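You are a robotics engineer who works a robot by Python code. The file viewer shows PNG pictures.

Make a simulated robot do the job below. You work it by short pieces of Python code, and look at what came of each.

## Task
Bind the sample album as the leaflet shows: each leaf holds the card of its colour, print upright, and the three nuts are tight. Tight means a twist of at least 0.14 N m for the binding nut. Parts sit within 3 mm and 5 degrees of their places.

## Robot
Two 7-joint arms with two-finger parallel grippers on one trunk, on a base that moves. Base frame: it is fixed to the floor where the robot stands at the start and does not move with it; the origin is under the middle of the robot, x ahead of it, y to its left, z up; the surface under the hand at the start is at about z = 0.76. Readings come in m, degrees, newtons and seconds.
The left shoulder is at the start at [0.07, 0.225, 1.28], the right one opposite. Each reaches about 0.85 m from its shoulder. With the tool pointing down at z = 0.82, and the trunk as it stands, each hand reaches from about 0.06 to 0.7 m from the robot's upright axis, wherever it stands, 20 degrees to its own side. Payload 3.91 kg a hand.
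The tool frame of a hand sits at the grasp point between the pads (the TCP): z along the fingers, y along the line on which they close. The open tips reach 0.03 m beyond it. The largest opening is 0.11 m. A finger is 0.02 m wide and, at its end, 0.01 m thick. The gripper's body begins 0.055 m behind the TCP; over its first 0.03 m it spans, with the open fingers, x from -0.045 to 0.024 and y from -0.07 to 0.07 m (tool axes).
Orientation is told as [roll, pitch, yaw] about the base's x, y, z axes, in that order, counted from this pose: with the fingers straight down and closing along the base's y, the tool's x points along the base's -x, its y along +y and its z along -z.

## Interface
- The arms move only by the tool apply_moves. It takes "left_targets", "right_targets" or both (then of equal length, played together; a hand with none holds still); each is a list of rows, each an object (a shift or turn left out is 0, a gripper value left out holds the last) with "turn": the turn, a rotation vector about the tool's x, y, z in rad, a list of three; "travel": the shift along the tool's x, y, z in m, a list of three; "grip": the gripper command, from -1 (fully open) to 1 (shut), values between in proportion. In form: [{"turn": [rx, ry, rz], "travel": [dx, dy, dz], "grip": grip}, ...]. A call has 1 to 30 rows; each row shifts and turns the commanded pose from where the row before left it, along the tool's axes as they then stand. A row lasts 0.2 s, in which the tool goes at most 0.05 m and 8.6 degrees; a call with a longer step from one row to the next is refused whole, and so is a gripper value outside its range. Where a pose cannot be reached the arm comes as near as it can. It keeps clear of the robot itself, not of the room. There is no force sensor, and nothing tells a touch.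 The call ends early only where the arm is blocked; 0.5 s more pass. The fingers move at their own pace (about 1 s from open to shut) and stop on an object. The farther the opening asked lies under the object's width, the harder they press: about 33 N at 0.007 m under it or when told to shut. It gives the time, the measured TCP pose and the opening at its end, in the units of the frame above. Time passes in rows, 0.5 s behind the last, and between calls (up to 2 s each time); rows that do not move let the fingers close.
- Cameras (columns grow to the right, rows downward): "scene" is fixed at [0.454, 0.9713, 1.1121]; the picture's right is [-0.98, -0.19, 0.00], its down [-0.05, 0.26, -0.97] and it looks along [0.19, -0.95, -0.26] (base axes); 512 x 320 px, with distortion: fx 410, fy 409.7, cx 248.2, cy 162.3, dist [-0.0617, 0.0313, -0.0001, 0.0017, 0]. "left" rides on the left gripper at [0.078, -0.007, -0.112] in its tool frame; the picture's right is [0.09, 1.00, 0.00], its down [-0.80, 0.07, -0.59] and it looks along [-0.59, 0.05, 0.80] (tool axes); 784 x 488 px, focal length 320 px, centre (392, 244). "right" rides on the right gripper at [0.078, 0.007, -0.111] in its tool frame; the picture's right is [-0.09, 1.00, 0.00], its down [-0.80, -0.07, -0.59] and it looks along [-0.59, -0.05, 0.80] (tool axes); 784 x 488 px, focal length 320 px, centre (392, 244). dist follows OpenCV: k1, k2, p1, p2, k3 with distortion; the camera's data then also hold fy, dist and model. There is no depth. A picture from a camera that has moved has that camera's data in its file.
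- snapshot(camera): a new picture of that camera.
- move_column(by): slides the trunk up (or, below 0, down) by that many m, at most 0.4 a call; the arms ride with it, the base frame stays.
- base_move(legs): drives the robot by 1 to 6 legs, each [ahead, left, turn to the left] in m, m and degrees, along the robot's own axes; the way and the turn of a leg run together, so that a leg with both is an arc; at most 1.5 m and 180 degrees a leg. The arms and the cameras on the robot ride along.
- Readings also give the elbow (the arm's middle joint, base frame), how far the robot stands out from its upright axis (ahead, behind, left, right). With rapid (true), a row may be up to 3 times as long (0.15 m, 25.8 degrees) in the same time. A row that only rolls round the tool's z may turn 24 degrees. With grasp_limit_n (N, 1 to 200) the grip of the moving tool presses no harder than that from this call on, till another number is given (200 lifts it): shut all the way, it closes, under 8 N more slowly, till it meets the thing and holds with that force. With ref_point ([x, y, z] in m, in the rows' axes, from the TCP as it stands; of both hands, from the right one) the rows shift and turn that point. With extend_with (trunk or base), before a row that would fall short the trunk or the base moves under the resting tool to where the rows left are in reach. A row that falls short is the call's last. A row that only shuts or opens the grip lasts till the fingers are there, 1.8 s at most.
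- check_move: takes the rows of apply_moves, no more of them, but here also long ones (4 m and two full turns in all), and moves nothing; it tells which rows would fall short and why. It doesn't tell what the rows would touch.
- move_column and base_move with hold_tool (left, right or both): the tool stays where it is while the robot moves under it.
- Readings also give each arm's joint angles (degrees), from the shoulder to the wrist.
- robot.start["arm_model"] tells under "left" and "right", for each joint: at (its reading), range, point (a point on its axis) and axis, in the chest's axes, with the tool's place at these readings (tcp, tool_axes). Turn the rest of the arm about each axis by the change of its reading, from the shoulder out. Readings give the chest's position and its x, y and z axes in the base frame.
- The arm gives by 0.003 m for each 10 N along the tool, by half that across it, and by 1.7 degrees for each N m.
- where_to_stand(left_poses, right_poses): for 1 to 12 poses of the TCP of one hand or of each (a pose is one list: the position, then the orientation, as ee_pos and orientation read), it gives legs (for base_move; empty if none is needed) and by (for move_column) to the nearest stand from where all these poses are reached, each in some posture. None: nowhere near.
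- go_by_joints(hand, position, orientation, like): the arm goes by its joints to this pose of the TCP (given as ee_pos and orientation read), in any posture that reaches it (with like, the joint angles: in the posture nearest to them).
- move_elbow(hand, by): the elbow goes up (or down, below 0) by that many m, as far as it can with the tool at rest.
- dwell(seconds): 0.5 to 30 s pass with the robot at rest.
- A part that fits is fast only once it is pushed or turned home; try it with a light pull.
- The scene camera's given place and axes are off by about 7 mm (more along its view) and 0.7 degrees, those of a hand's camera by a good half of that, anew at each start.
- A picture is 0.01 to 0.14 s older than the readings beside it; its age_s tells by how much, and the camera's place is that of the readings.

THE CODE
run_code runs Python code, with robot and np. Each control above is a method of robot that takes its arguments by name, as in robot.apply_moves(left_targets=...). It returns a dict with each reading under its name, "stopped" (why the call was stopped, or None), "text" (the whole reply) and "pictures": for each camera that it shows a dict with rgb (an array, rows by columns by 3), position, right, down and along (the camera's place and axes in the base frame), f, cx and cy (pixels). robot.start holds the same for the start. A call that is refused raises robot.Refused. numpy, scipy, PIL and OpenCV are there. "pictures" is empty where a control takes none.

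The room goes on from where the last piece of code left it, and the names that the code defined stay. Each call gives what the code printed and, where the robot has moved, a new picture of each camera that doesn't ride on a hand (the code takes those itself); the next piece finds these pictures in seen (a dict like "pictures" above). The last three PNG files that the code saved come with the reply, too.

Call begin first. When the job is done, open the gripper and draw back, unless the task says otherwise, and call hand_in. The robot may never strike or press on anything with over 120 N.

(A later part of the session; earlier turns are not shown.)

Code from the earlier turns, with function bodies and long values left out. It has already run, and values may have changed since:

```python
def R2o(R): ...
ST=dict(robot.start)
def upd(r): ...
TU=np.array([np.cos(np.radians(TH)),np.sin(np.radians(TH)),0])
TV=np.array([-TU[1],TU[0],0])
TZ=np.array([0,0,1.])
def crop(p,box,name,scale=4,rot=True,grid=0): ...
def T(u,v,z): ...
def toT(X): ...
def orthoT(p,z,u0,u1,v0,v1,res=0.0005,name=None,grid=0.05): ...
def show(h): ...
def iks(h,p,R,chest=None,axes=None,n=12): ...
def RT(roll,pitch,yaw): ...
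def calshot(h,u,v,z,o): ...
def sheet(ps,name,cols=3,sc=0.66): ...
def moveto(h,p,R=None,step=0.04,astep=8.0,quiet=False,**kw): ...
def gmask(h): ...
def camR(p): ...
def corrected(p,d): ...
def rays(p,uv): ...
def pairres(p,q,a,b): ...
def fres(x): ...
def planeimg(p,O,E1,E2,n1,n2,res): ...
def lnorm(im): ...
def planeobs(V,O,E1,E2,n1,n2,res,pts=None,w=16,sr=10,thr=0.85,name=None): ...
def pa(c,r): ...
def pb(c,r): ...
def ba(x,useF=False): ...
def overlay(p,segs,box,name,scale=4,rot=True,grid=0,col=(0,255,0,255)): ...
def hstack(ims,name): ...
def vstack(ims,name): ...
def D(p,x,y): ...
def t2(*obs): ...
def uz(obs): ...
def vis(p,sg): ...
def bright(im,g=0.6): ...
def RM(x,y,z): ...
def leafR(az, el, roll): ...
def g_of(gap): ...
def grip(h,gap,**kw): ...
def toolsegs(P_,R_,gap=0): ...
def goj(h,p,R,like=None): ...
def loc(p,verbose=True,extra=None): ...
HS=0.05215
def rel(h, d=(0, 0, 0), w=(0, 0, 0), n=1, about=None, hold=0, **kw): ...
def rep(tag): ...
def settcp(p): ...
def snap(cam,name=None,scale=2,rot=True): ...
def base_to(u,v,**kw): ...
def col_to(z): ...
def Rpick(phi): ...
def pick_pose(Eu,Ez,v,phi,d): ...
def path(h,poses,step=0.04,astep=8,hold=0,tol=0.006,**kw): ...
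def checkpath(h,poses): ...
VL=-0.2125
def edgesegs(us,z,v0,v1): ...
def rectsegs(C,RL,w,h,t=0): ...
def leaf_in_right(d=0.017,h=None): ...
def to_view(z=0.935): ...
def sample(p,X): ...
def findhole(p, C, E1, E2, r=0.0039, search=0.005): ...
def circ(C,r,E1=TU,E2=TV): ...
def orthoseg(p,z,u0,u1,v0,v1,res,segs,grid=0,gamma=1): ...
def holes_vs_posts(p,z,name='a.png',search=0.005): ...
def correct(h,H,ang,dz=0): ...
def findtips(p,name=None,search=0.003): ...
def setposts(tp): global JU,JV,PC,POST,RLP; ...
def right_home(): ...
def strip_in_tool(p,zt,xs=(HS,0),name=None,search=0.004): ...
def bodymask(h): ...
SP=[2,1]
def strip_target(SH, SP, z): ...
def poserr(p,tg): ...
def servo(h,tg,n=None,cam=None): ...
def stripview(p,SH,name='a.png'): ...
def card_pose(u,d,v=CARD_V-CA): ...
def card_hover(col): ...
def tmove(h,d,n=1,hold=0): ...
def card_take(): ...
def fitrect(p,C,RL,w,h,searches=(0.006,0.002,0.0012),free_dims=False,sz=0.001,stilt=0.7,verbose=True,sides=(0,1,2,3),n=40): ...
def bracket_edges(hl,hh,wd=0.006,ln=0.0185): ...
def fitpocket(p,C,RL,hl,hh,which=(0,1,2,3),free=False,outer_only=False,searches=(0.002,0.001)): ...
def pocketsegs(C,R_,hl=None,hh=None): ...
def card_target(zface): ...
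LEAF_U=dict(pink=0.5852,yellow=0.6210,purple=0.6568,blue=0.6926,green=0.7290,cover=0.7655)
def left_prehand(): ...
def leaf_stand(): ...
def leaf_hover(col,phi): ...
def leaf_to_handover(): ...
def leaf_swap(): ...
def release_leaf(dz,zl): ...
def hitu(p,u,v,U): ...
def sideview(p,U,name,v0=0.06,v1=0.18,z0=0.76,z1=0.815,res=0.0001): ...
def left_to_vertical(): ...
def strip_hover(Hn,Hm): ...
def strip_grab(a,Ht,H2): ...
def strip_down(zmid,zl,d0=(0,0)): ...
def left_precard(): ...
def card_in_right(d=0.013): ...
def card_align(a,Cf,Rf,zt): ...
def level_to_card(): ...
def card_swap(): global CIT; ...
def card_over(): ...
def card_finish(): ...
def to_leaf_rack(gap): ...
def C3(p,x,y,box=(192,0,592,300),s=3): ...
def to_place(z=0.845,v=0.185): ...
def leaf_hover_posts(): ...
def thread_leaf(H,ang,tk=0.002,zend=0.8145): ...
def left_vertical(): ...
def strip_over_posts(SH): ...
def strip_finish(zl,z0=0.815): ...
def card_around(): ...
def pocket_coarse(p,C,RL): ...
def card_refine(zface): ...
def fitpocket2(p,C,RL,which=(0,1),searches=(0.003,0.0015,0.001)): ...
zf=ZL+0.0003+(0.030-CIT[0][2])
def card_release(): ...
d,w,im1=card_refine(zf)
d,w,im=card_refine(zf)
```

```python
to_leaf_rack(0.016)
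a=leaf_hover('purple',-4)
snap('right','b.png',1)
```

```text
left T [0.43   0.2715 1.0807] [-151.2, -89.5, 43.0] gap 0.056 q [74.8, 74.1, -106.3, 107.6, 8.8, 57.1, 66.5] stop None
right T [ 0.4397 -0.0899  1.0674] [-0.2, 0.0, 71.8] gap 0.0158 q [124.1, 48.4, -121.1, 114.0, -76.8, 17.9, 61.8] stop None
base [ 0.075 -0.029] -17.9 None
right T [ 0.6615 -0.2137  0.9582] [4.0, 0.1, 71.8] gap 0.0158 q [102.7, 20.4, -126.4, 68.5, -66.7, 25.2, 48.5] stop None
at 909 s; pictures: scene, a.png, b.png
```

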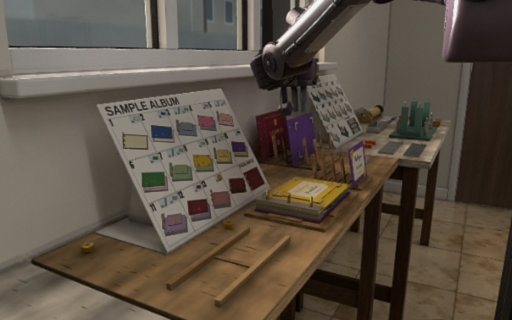

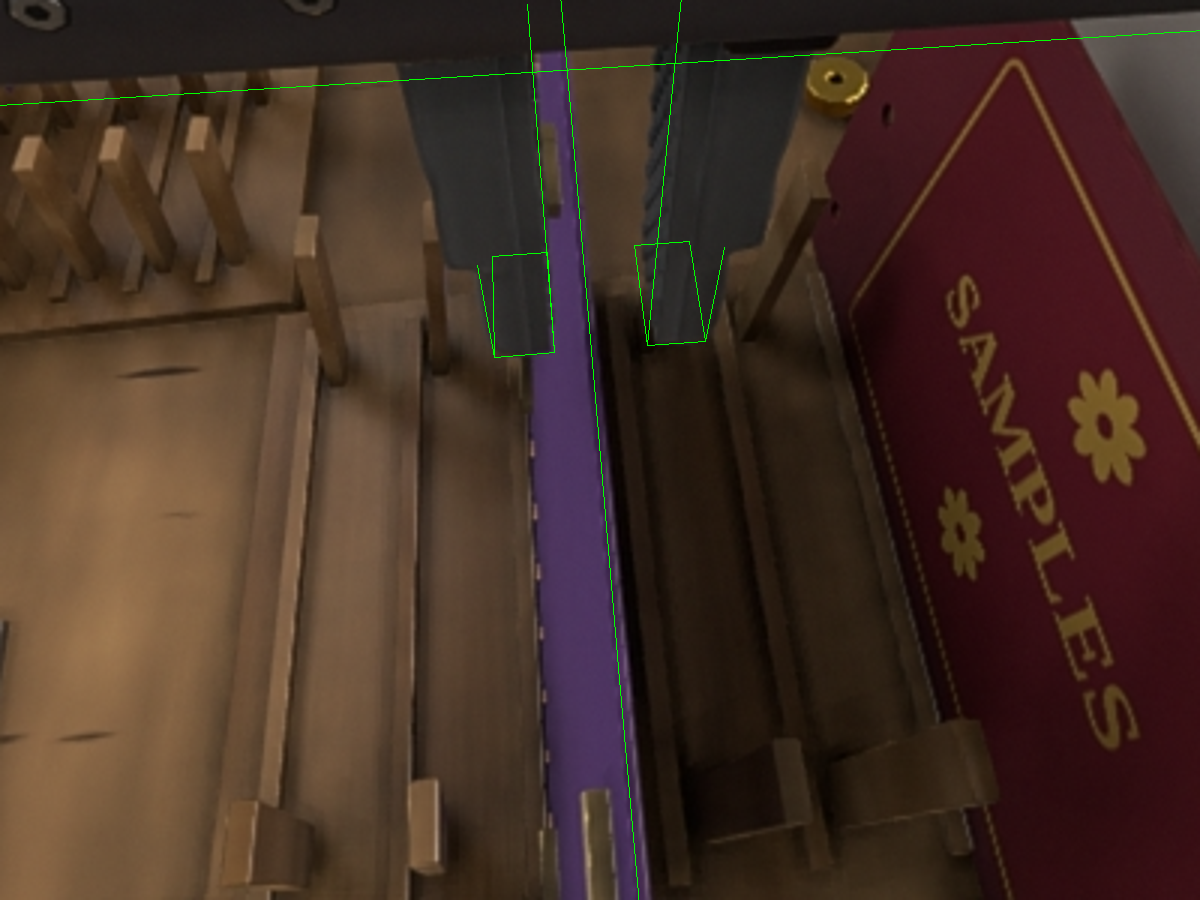

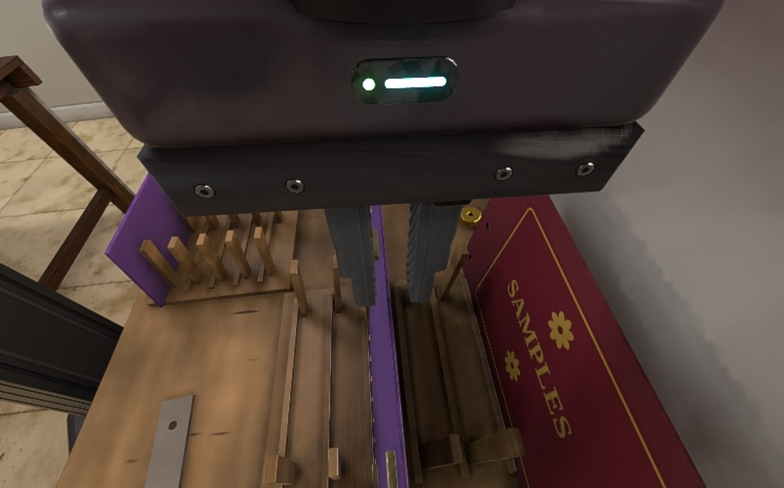

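```python
COV1=a
U=LEAF_U['purple']
path('right',[pick_pose(U-0.001,0.916,VL,-4,0.004),pick_pose(U-0.0105,0.9175,VL,-6,0.017)],step=0.006,hold=1)
grip('right',0,grasp_limit_n=200); assert 0.0003<ST['right_finger_gap']<0.004
path('right',[pick_pose(U-0.008,0.965,VL,-5,0.017),pick_pose(U-0.012,1.088,VL,0,0.017)],step=0.02,hold=1)
a=snap('right','b.png',1); COV2=a
```

```text
right T [ 0.6476 -0.2111  0.9313] [6.1, -0.3, 71.8] gap 0.0158 q [99.4, 20.3, -126.4, 68.3, -65.7, 24.6, 48.8] stop None
right gap 0.0011
right T [ 0.6419 -0.2126  1.1005] [-0.2, 0.0, 71.3] gap 0.0011 q [121.9, 25.8, -124.8, 82.1, -74.3, 30.5, 52.4] stop None
at 914 s; pictures: scene, b.png
```

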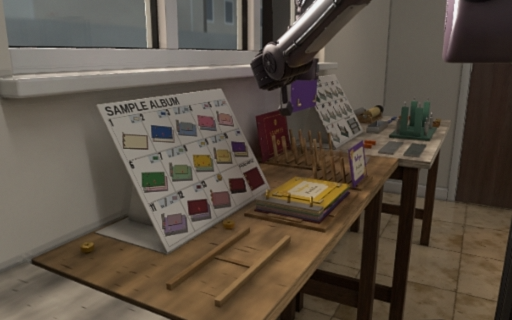

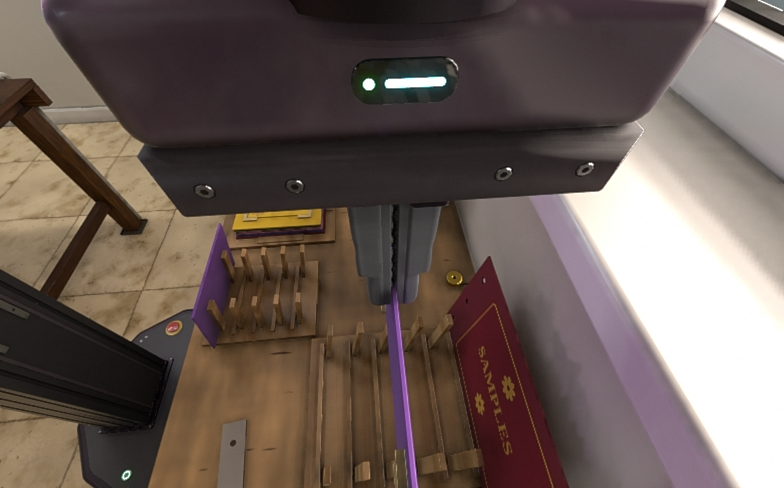

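```python
b=leaf_to_handover()
```

```text
right T [ 0.5009 -0.1604  1.09  ] [7.2, -89.9, 64.7] gap 0.0011 q [84.9, 75.3, -117.3, 112.1, 11.3, 54.3, 67.4] stop None
base [0.005 0.135] -17.8 None
right T [0.4203 0.0344 1.0293] [-150.8, -89.9, -137.4] gap 0.0011 q [82.6, 72.7, -117.0, 113.9, 12.7, 49.6, 66.2] stop None
left T [0.418  0.2093 1.0283] [-62.4, -89.9, -45.6] gap 0.0303 q [75.5, 69.2, -108.0, 114.8, 8.8, 45.0, 64.8] stop None
at 926 s; pictures: scene, a.png
```

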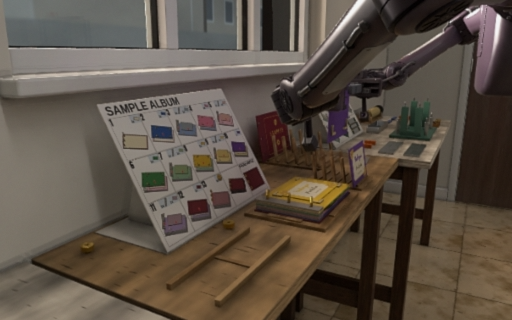

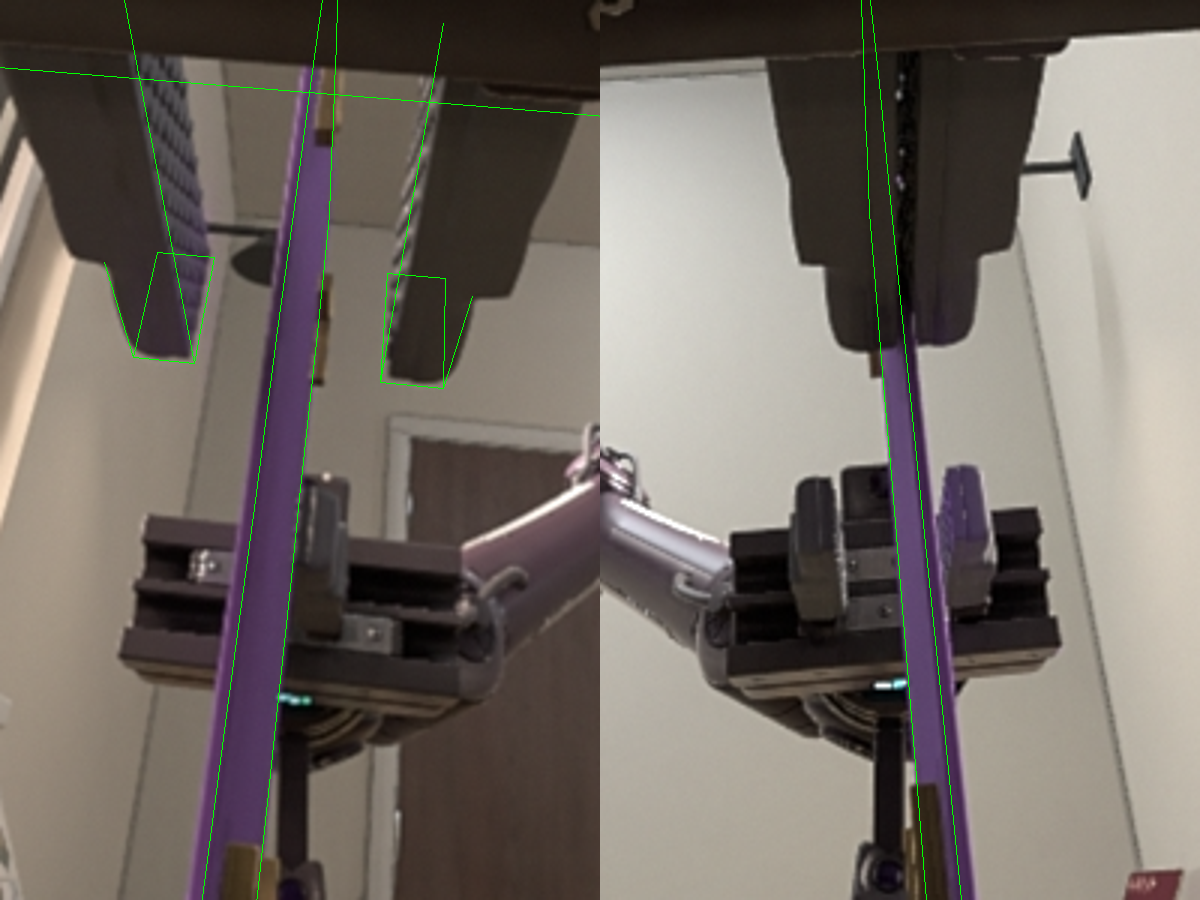

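```python
rel('left',T(0.002,0,0),n=2,hold=2)
H,ang=leaf_hover_posts()
```

```text
left gap 0.0012
right gap 0.0299
left T [0.4209 0.2066 1.0298] [-43.4, -89.7, -64.5] gap 0.0011 q [31.2, 64.9, -51.7, 113.9, -21.6, 43.9, 51.4] stop None
left T [0.4256 0.2441 0.9835] [-90.4, 0.2, 71.7] gap 0.0011 q [-24.7, 20.9, -44.3, 130.7, 47.4, -2.9, 81.4] stop None
left T [0.3858 0.1858 0.9007] [-90.0, -0.1, 71.8] gap 0.0011 q [-27.7, 13.0, -50.8, 114.2, 49.9, 12.6, 83.9] stop None
left T [0.3863 0.1845 0.8443] [-90.0, -0.2, 71.9] gap 0.0011 q [-26.1, 10.9, -49.1, 102.8, 49.9, 17.9, 91.1] stop None
right T [0.4761 0.2313 0.9427] [0.2, -0.3, -108.3] gap 0.1099 q [114.5, -12.1, -125.0, 78.2, -54.7, 30.9, -86.9] stop None
loc n 59 res 0.068 d [ 0.09 -0.39 -0.3 ] [ 0.03  0.04 -0.03]
holes r [np.float64(3.87), np.float64(3.61), np.float64(3.9)] res [0.07, 0.06, 0.05] z from spacing 0.8462 err mm [[-1.86, -1.85], [-1.92, -1.76], [-1.86, -1.84]] ang -0.0
at 949 s; pictures: scene, b.png, c.png
```

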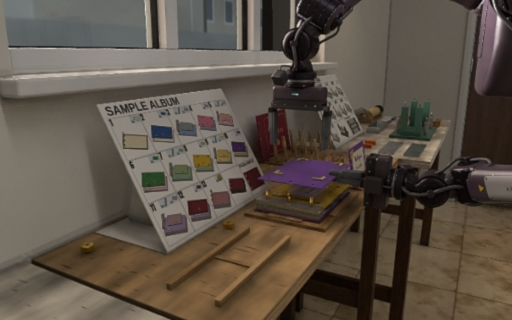

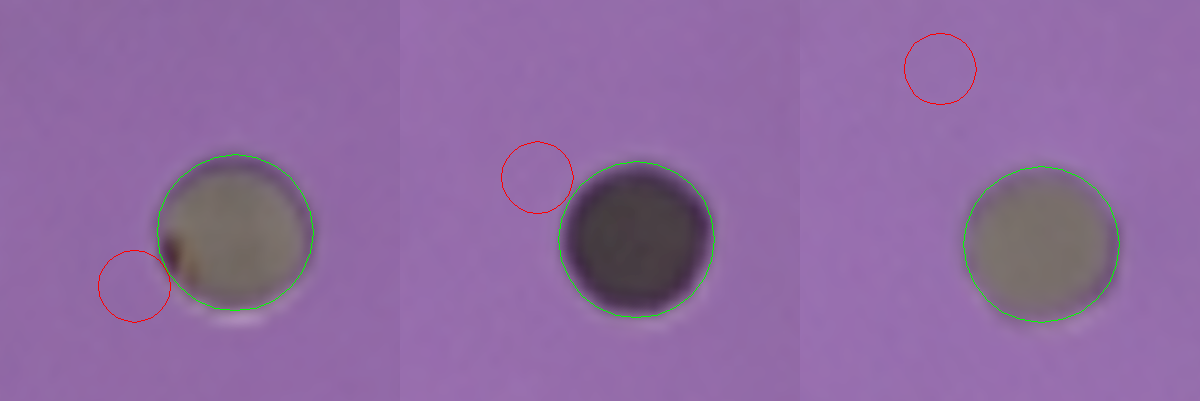

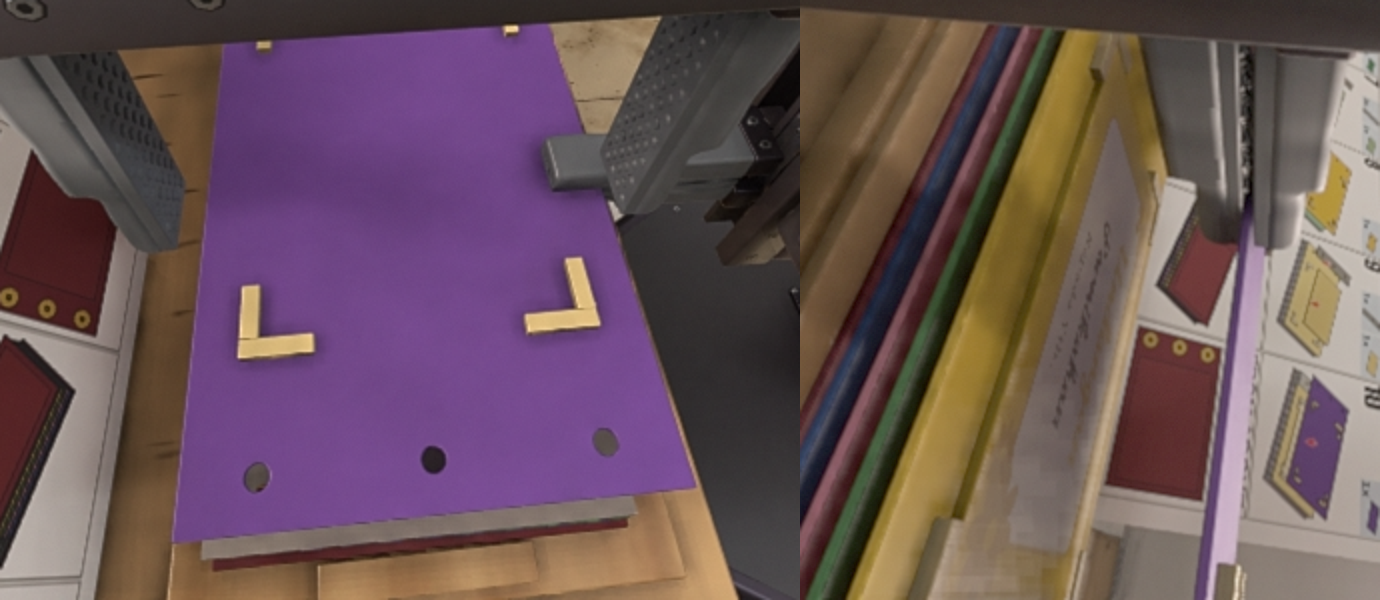

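```python
thread_leaf(H,ang,0.002,0.8145)
b=snap('left'); bright(crop(b,(330,0,620,300),None,3),0.7).save('c.png')
```

```text
holes r [np.float64(3.61), np.float64(3.53), np.float64(3.59)] res [0.08, 0.06, 0.07] z from spacing 0.8259 err mm [[0.51, -0.82], [0.65, -0.62], [0.51, -0.78]] ang -0.02
left T [0.3886 0.1881 0.8146] [-89.9, 0.0, 71.8] gap 0.0011 q [-25.0, 9.1, -47.3, 96.2, 49.1, 20.9, 94.7] stop None
at 952 s; pictures: scene, a.png, c.png
```

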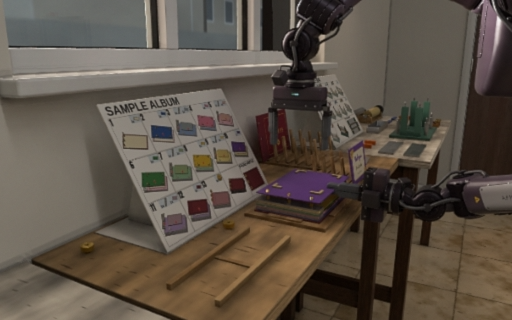

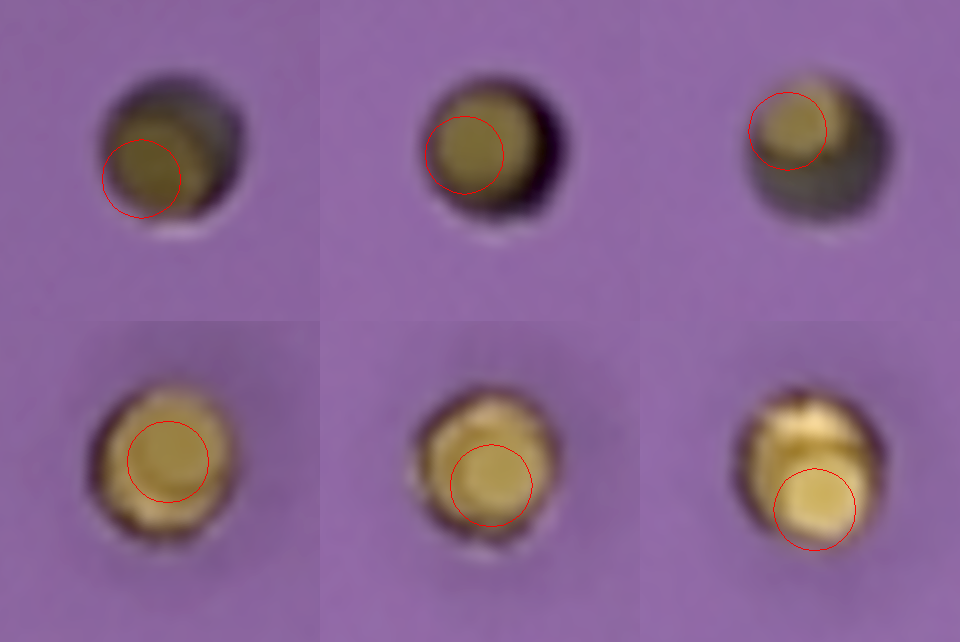

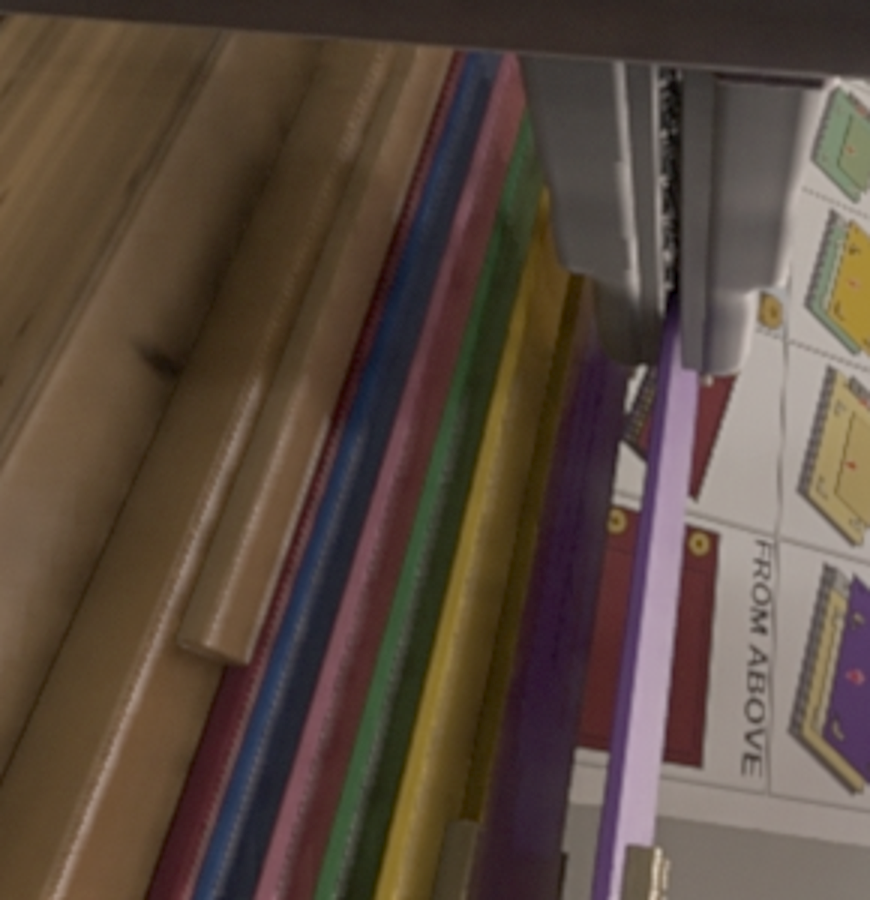

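```python
ZL=0.7982
VIEW,PK,RK=release_leaf(-0.0048,ZL)
```

```text
left T [0.3889 0.1861 0.8093] [-89.9, 0.0, 71.9] gap 0.0011 q [-24.8, 8.6, -47.1, 95.0, 49.0, 21.4, 95.2] stop None
every row is in reach
left gap 0.0063
left T [0.349  0.145  0.8086] [-89.8, 0.1, 71.8] gap 0.0062 q [-28.3, 3.6, -51.2, 92.1, 51.8, 26.9, 92.0] stop None
loc n 59 res 0.07 d [ 0.09 -0.36 -0.34] [ 0.03  0.03 -0.03]
pocket [0.4734 0.1686 0.8016] yaw -0.0 half 0.0734 0.0532 inl 100
at 958 s; pictures: scene, a.png, b.png
```

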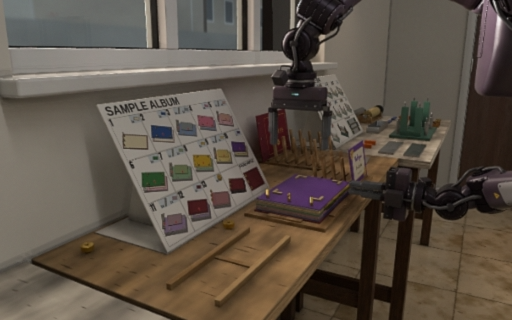

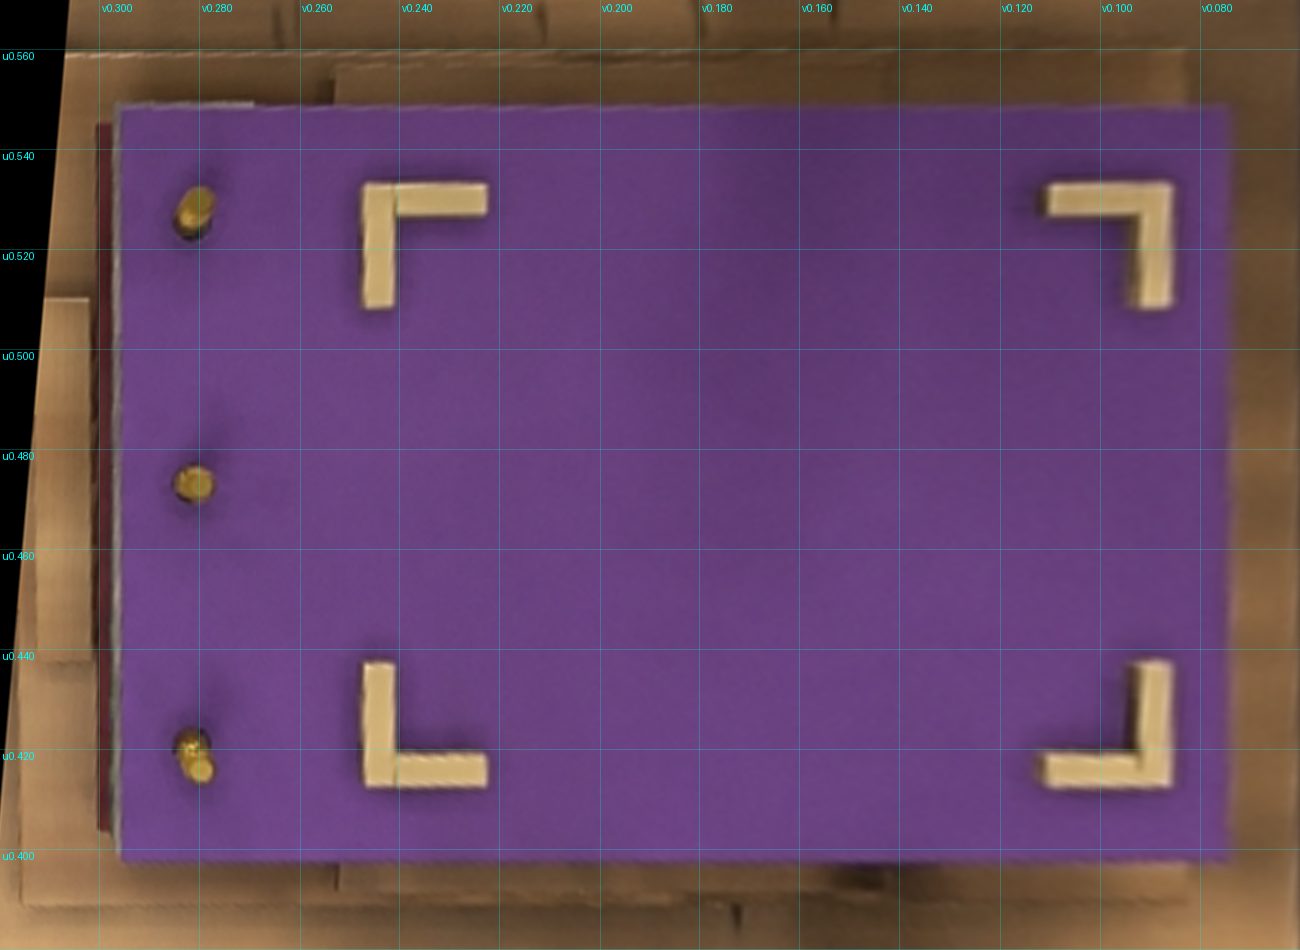

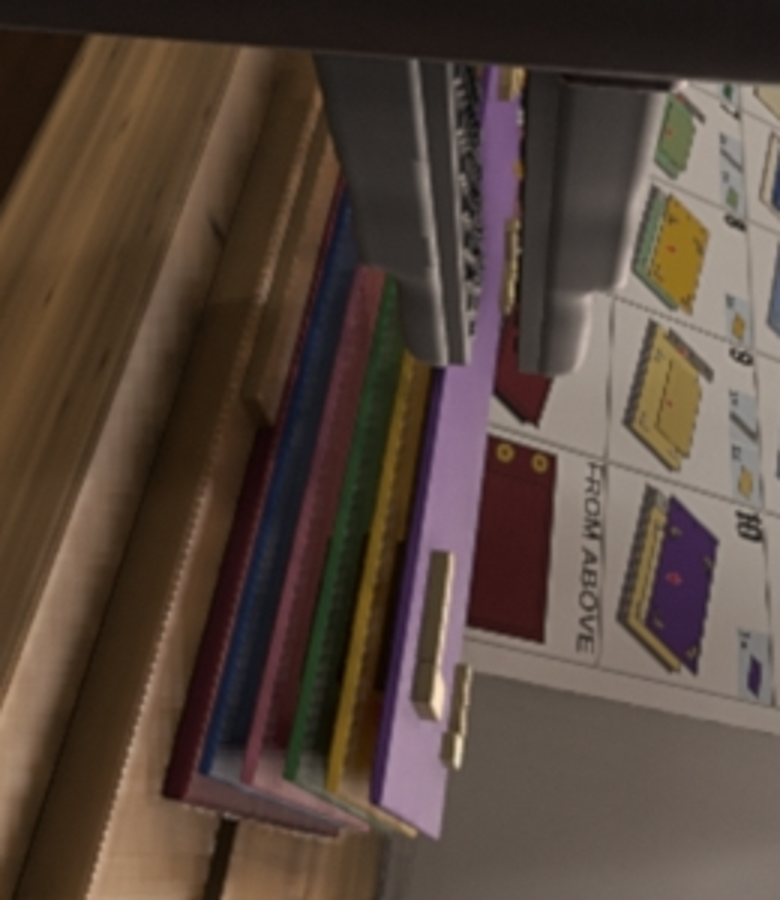

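```python
left_vertical()
base_to(0.0,-0.30)
path('left',[(T(0.455,-0.25,1.0),RT(0,0,-90),0.042)],hold=3)
a=snap('left'); orthoT(a,0.763,0.34,0.56,-0.42,-0.14,0.0005,'b.png',0.02)
Hn=findhole(a,T(0.4495,-0.236,0.763),TU,TV,r=0.0037)[0]; Hm=findhole(a,T(0.4555,-0.2877,0.763),TU,TV,r=0.0037)[0]
print(toT(Hn),toT(Hm)); assert abs(np.linalg.norm(Hn-Hm)-HS)<0.001
a,Ht,H2=strip_hover(Hn,Hm)
```

```text
right T [ 0.4219 -0.1016  1.0704] [0.2, -0.2, 71.9] gap 0.1099 q [140.4, 50.1, -128.3, 119.3, -78.1, 27.9, 61.8] stop None
left T [0.4199 0.2628 0.947 ] [-89.8, 0.0, 71.8] gap 0.0062 q [-27.2, 24.2, -41.8, 126.6, 46.7, 0.8, 88.1] stop None
left T [0.4601 0.2789 1.0041] [0.2, -0.2, -63.0] gap 0.0062 q [107.6, 37.2, -102.3, 107.3, -84.2, 12.3, 114.0] stop None
base [ 0.003 -0.301] -17.7 None
left T [ 0.4554 -0.2509  1.0006] [-0.1, 0.2, -108.3] gap 0.0421 q [109.3, 16.7, -116.5, 100.1, -66.6, 14.5, 81.5] stop None
[ 0.44931204 -0.23611599  0.763     ] [ 0.45551247 -0.28840101  0.763     ]
left T [ 0.4523 -0.2634  0.9197] [0.2, -0.3, -101.7] gap 0.0421 q [98.5, 13.2, -119.3, 94.7, -61.7, 5.7, 86.8] stop None
left T [ 0.4538 -0.2609  0.8086] [0.0, 0.0, -101.6] gap 0.0421 q [85.3, 7.9, -126.0, 81.0, -52.9, 0.5, 80.9] stop None
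holes in tool mm [[24.04, -1.24, 45.69], [-28.58, -1.22, 45.69]] z by spacing 44.3 r [3.56, 3.36]
at 982 s; pictures: scene, b.png, a.png
```

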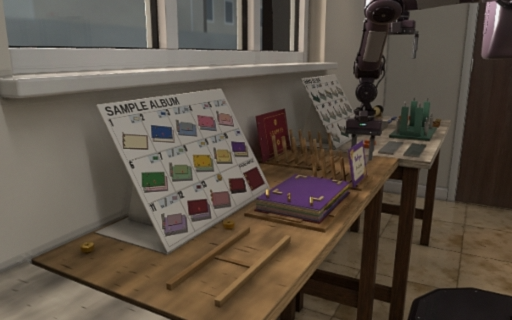

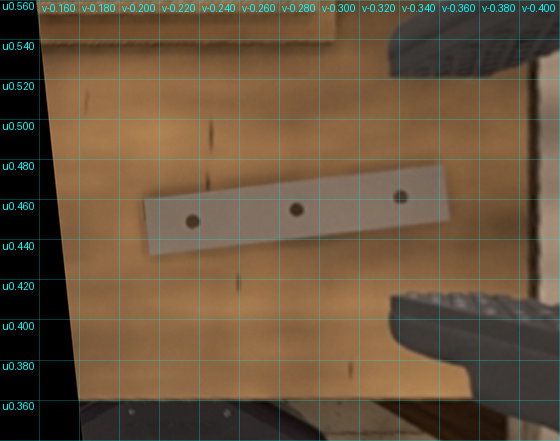

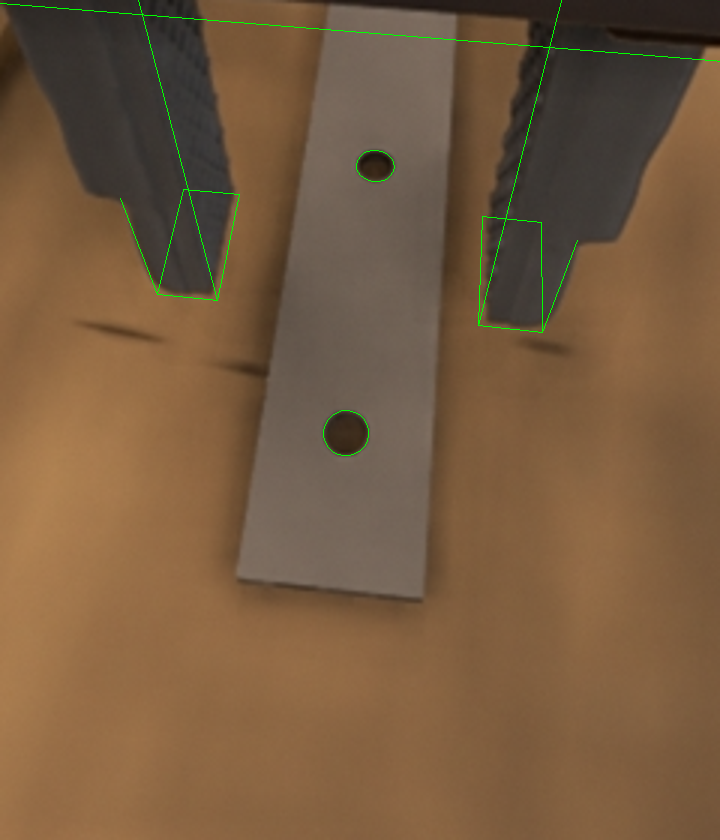

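```python
SH=strip_grab(a,Ht,H2); print(SH)
```

```text
left T [ 0.4514 -0.2631  0.79  ] [0.0, 0.0, -101.7] gap 0.0421 q [83.6, 6.3, -128.0, 78.7, -50.8, 0.6, 80.9] stop None
holes in tool mm [[25.77, 0.86, 26.0], [-26.58, 0.92, 26.0]] z by spacing 25.5 r [3.56, 3.39]
left gap 0.0271
holes in tool mm [[26.01, 0.03, 26.0], [-26.17, -0.26, 26.0]] z by spacing 25.9 r [3.57, 3.42]
[[ 2.60285719e-02  3.06537566e-05  2.79528777e-02]
 [-2.61382568e-02 -2.64443997e-04  2.79528777e-02]]
at 986 s; pictures: scene, b.png
```

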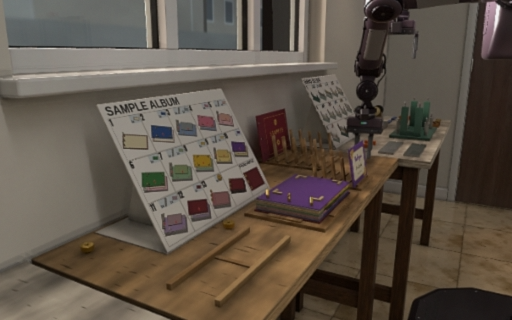

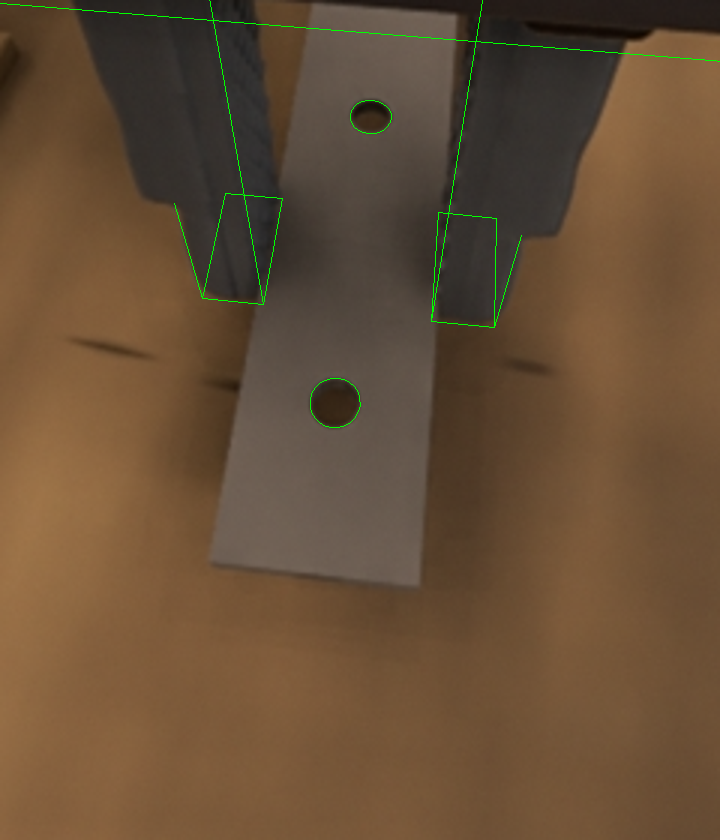

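```python
path('left',[(T(0.44,-0.265,0.90),RT(0,0,-85)),(T(0.42,-0.26,0.98),RT(0,0,-85)),(T(0.42,-0.16,0.98),RT(0,0,0))],step=0.03,astep=7)
base_to(0,0.14)
a=snap('left'); Ht,H2=strip_in_tool(a,0.026,(0.026,-0.026))
SH[:,1]=Ht[:,1]+[0.00012,0.00007]; print(SH)
a=strip_over_posts(SH); show('left')
```

```text
left T [ 0.4218 -0.1609  0.9806] [-0.3, -0.1, -18.6] gap 0.0271 q [100.3, 37.9, -110.0, 112.9, -74.0, 2.1, 163.0] stop None
base [-0.002  0.142] -17.7 None
holes in tool mm [[26.03, 0.01, 26.0], [-26.14, -0.25, 26.0]] z by spacing 26.0 r [3.6, 3.4]
[[ 0.02602857  0.00012608  0.02795288]
 [-0.02613826 -0.00018131  0.02795288]]
left T [0.4468 0.2825 0.8665] [0.1, 0.1, -17.8] gap 0.0271 q [88.4, 31.0, -117.7, 96.8, -61.9, -5.0, 155.1] stop None
pose err mm [  0.48  -0.04 -14.67] deg [-0.21  0.03 -0.1 ]
pose err mm [ 0.93 -0.19 -0.17] deg [ 0.15  0.06 -0.15]
left T [0.445  0.2835 0.8518] [-0.2, -0.2, -17.6] gap 0.0271 q [86.6, 30.6, -118.1, 95.2, -60.1, -5.8, 153.9] stop None
at 997 s; pictures: scene, a.png
```

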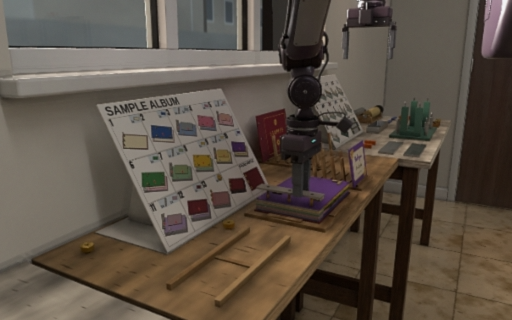

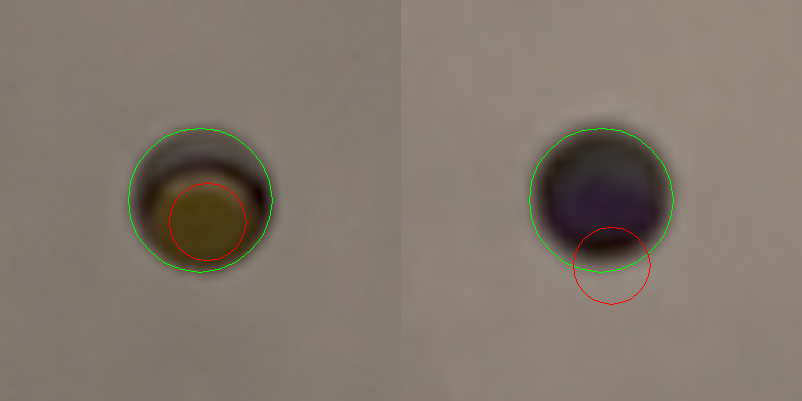

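```python
rel('left',T(0.0009,-0.0001,-0.0008),TZ*np.radians(-0.15),n=2,hold=3)
a=snap('left'); poserr(a,strip_target(SH,SP,0.8228)); stripview(a,SH); show('left')
```

```text
pose err mm [ 0.17  1.42 -0.1 ] deg [0.14 0.04 0.43]
left T [0.4471 0.2818 0.8511] [0.0, -0.1, -18.2] gap 0.0271 q [86.5, 30.3, -118.1, 94.8, -60.1, -5.6, 153.4] stop None
at 998 s; pictures: scene, a.png
```

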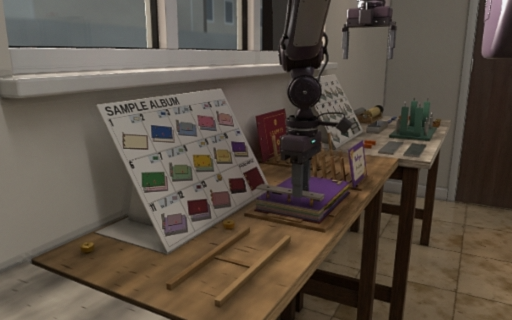

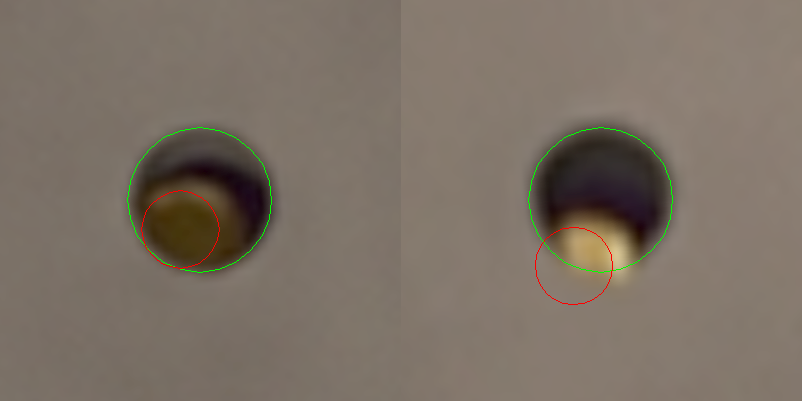

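```python
rel('left',T(0,0.0007,0),n=2,hold=3)
a=snap('left'); poserr(a,strip_target(SH,SP,0.8228)); stripview(a,SH); show('left')
```

```text
pose err mm [-1.1  -0.58 -0.36] deg [0.17 0.09 0.31]
left T [0.4479 0.2837 0.8506] [0.0, -0.1, -18.1] gap 0.0271 q [86.5, 30.5, -118.2, 94.7, -60.0, -5.6, 153.1] stop None
at 1000 s; pictures: scene, a.png
```

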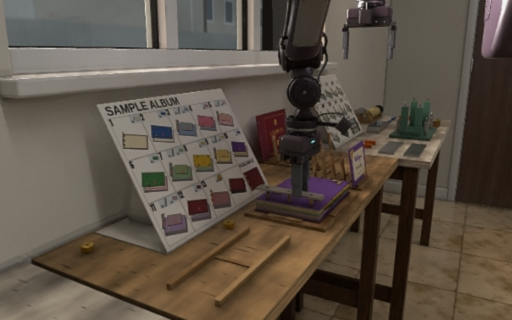

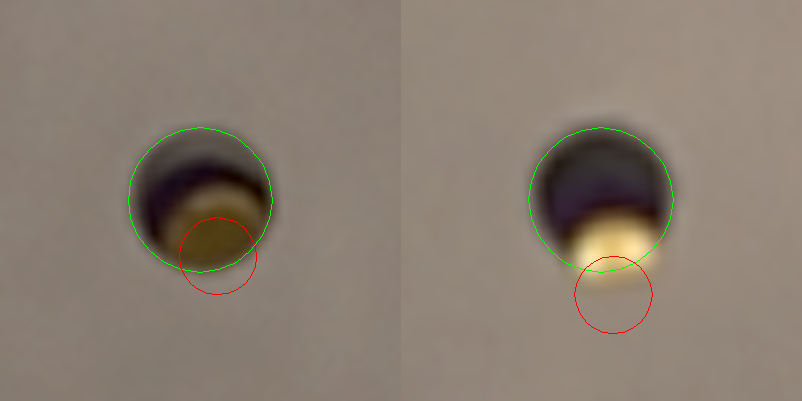

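```python
rel('left',T(0,-0.00035,0),n=2,hold=3)
a=snap('left'); poserr(a,strip_target(SH,SP,0.8228)); stripview(a,SH); show('left')
```

```text
pose err mm [-0.44  0.24 -0.09] deg [0.11 0.02 0.23]
left T [0.4478 0.2824 0.8509] [0.0, -0.1, -18.2] gap 0.0271 q [86.5, 30.3, -118.1, 94.6, -60.1, -5.6, 153.2] stop None
at 1001 s; pictures: scene, a.png
```

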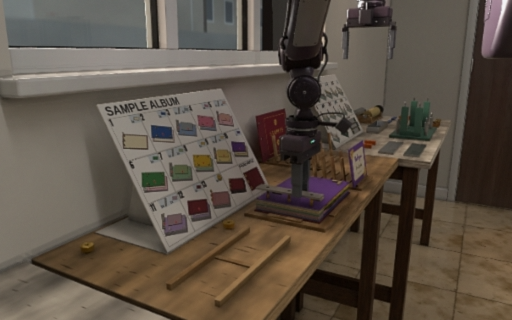

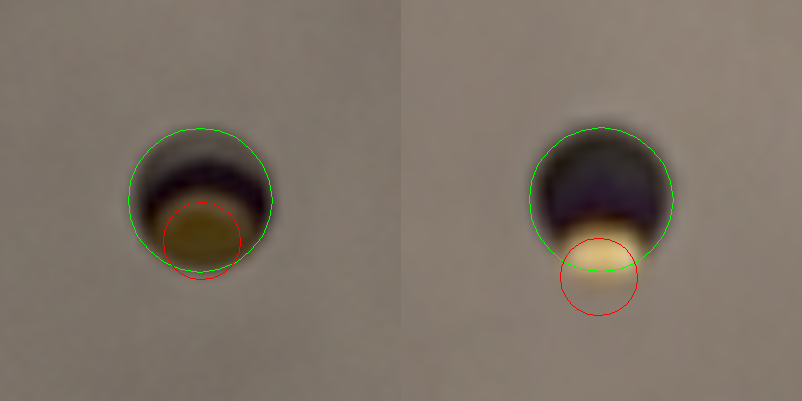

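```python
rel('left',T(-0.0001,0,-0.005),n=3,hold=3)
a=snap('left'); d,w=poserr(a,strip_target(SH,SP,0.8178)); stripview(a,SH); show('left')
crop(a,(272,0,512,280),'b.png',3)
```

```text
pose err mm [-0.83 -0.18  0.26] deg [0.07 0.1  0.46]
left T [0.4474 0.2826 0.8456] [0.0, -0.1, -18.2] gap 0.0271 q [85.8, 30.2, -118.3, 94.1, -59.6, -6.0, 152.9] stop None
at 1002 s; pictures: scene, a.png, b.png
```

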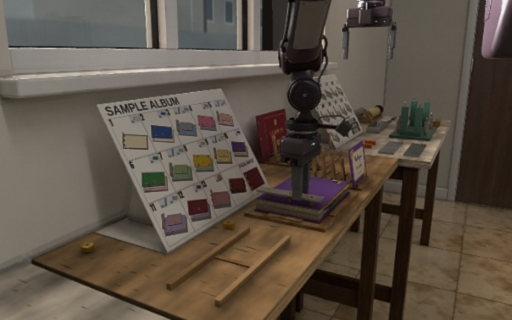

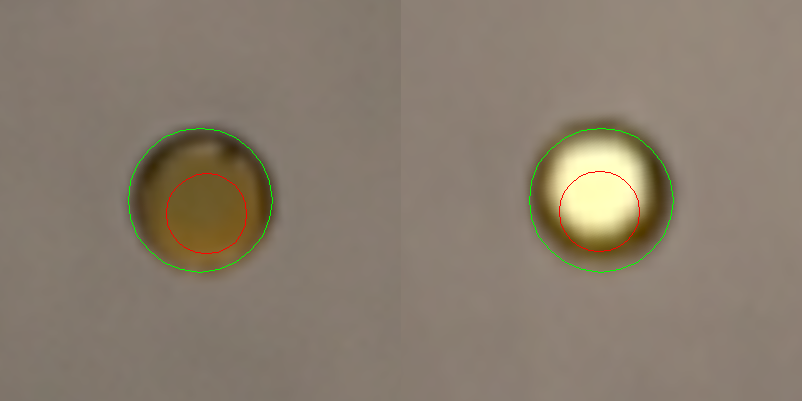

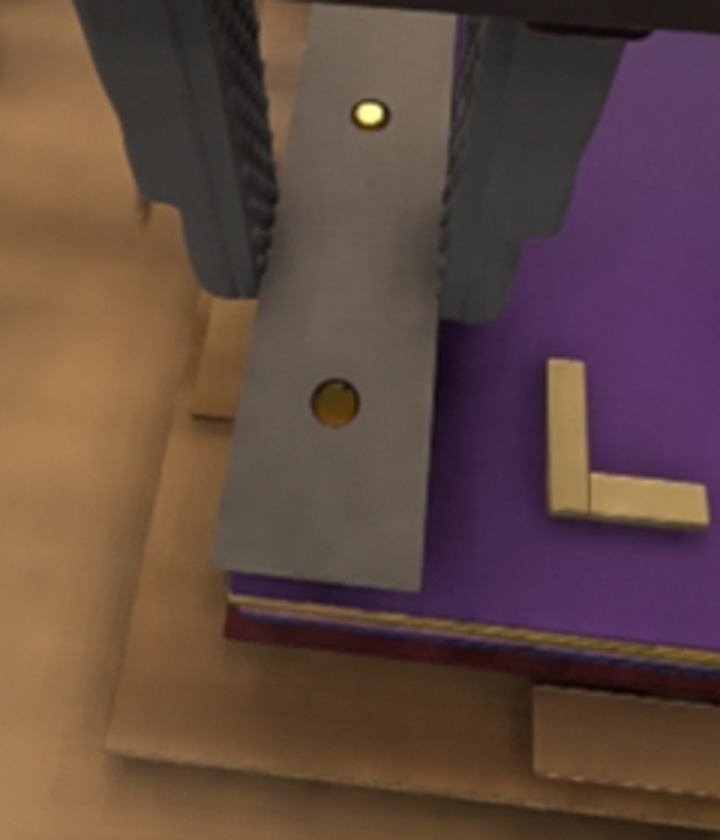

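```python
strip_finish(ZL+0.001,0.8174); show('left')
```

```text
pose err mm [-0.31  0.42 -0.57] deg [0.06 0.08 0.43]
pose err mm [-0.46 -0.57 -1.04] deg [0.14 0.07 0.33]
left gap 0.0359
left T [0.448  0.2821 0.9009] [0.0, -0.1, -18.2] gap 0.0359 q [91.0, 33.3, -114.0, 100.1, -66.4, -3.4, 155.5] stop None
at 1007 s; pictures: scene, b.png
```

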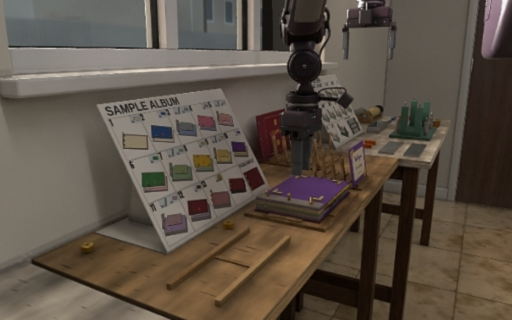

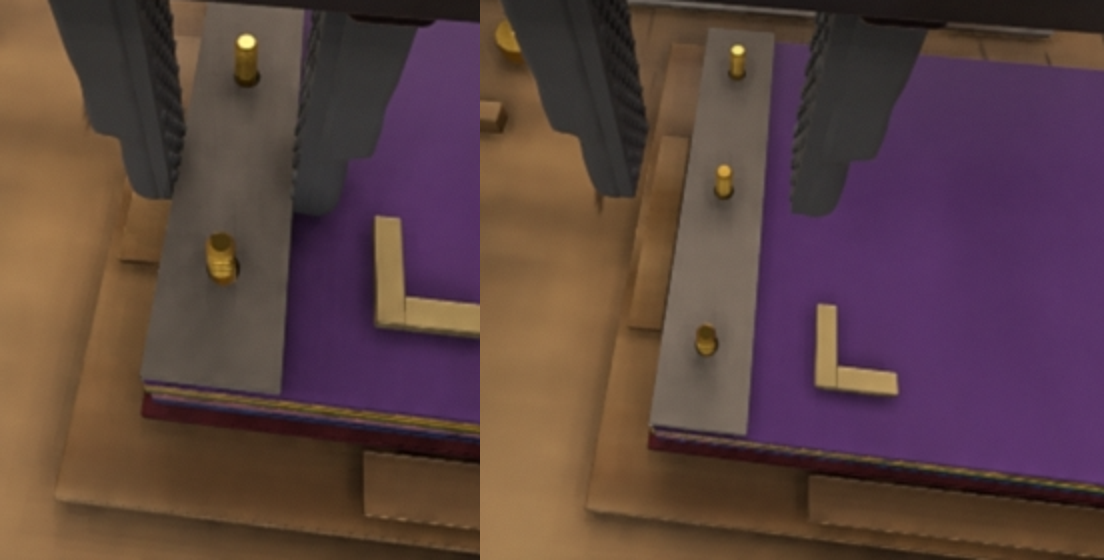

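```python
left_precard()
a=card_hover('purple')
```

```text
left T [0.4402 0.3008 1.0507] [0.1, -0.1, 162.1] gap 0.1098 q [125.0, 34.3, -127.5, 113.6, -63.9, 19.7, -15.9] stop None
right T [ 0.4293 -0.0881  0.9116] [-11.2, -0.1, -108.4] gap 0.0135 q [100.4, 41.9, -126.6, 99.7, -65.8, 11.9, -124.0] stop None
at 1019 s; pictures: scene, a.png
```

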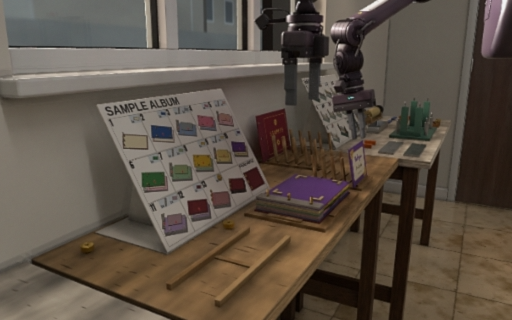

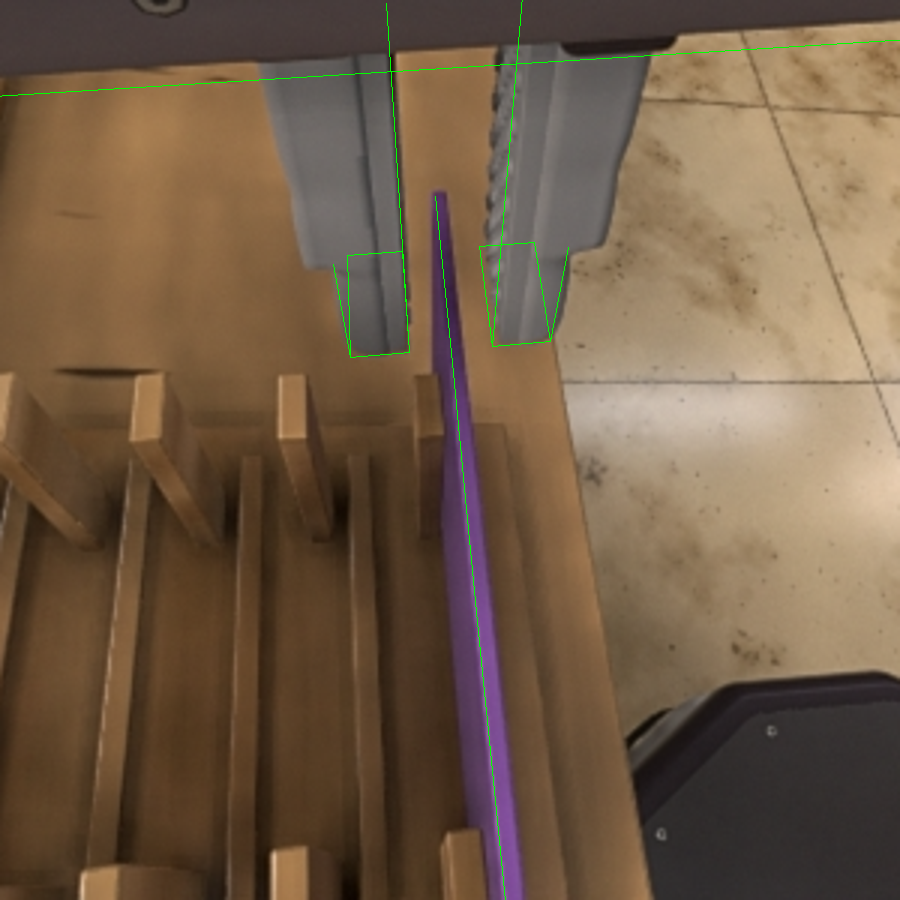

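```python
card_take()
a,Cf,Rf=card_around()
```

```text
right T [ 0.4224 -0.0878  0.8839] [-11.3, -0.1, -108.4] gap 0.0135 q [97.0, 41.3, -127.3, 98.7, -63.2, 9.6, -124.1] stop None
right gap 0.0019
right T [ 0.4483 -0.0876  1.0159] [-11.0, -0.2, -108.3] gap 0.0019 q [114.0, 42.6, -124.1, 102.0, -76.0, 22.6, -124.7] stop None
right T [ 0.4407 -0.0409  1.0282] [0.1, 0.2, -108.3] gap 0.0019 q [115.2, 43.3, -119.0, 113.9, -72.1, 11.9, -111.4] stop None
right T [0.3985 0.0832 0.9714] [-90.0, 0.0, 161.9] gap 0.0019 q [45.0, 59.7, -88.6, 101.1, -0.7, 48.2, -44.5] stop None
left T [0.4356 0.1523 1.0566] [0.3, -0.1, 161.6] gap 0.1098 q [118.8, 11.6, -116.1, 102.5, -64.3, 23.2, -0.8] stop None
rect d mm [-3.14  2.21  1.5 ] deg [ 1.41  0.25 -0.16] dims [0.1445 0.1033] inl 123 / 160
pose err mm [ 11.46  -1.95 -43.79] deg [-1.14 -0.31  0.16]
rect d mm [ 1.65 -0.3   0.27] deg [-1.41 -1.05 -0.01] dims [0.1445 0.1033] inl 95 / 160
card in tool [-9.65 -0.3  37.73]
pose err mm [ -1.1   -0.65 -13.19] deg [ 1.41  1.05 -0.03]
rect d mm [-1.28  0.08 -1.15] deg [-0.11  0.94  0.27] dims [0.1445 0.1033] inl 100 / 160
card in tool [-6.72  0.08 25.85]
at 1035 s; pictures: scene, a.png
```

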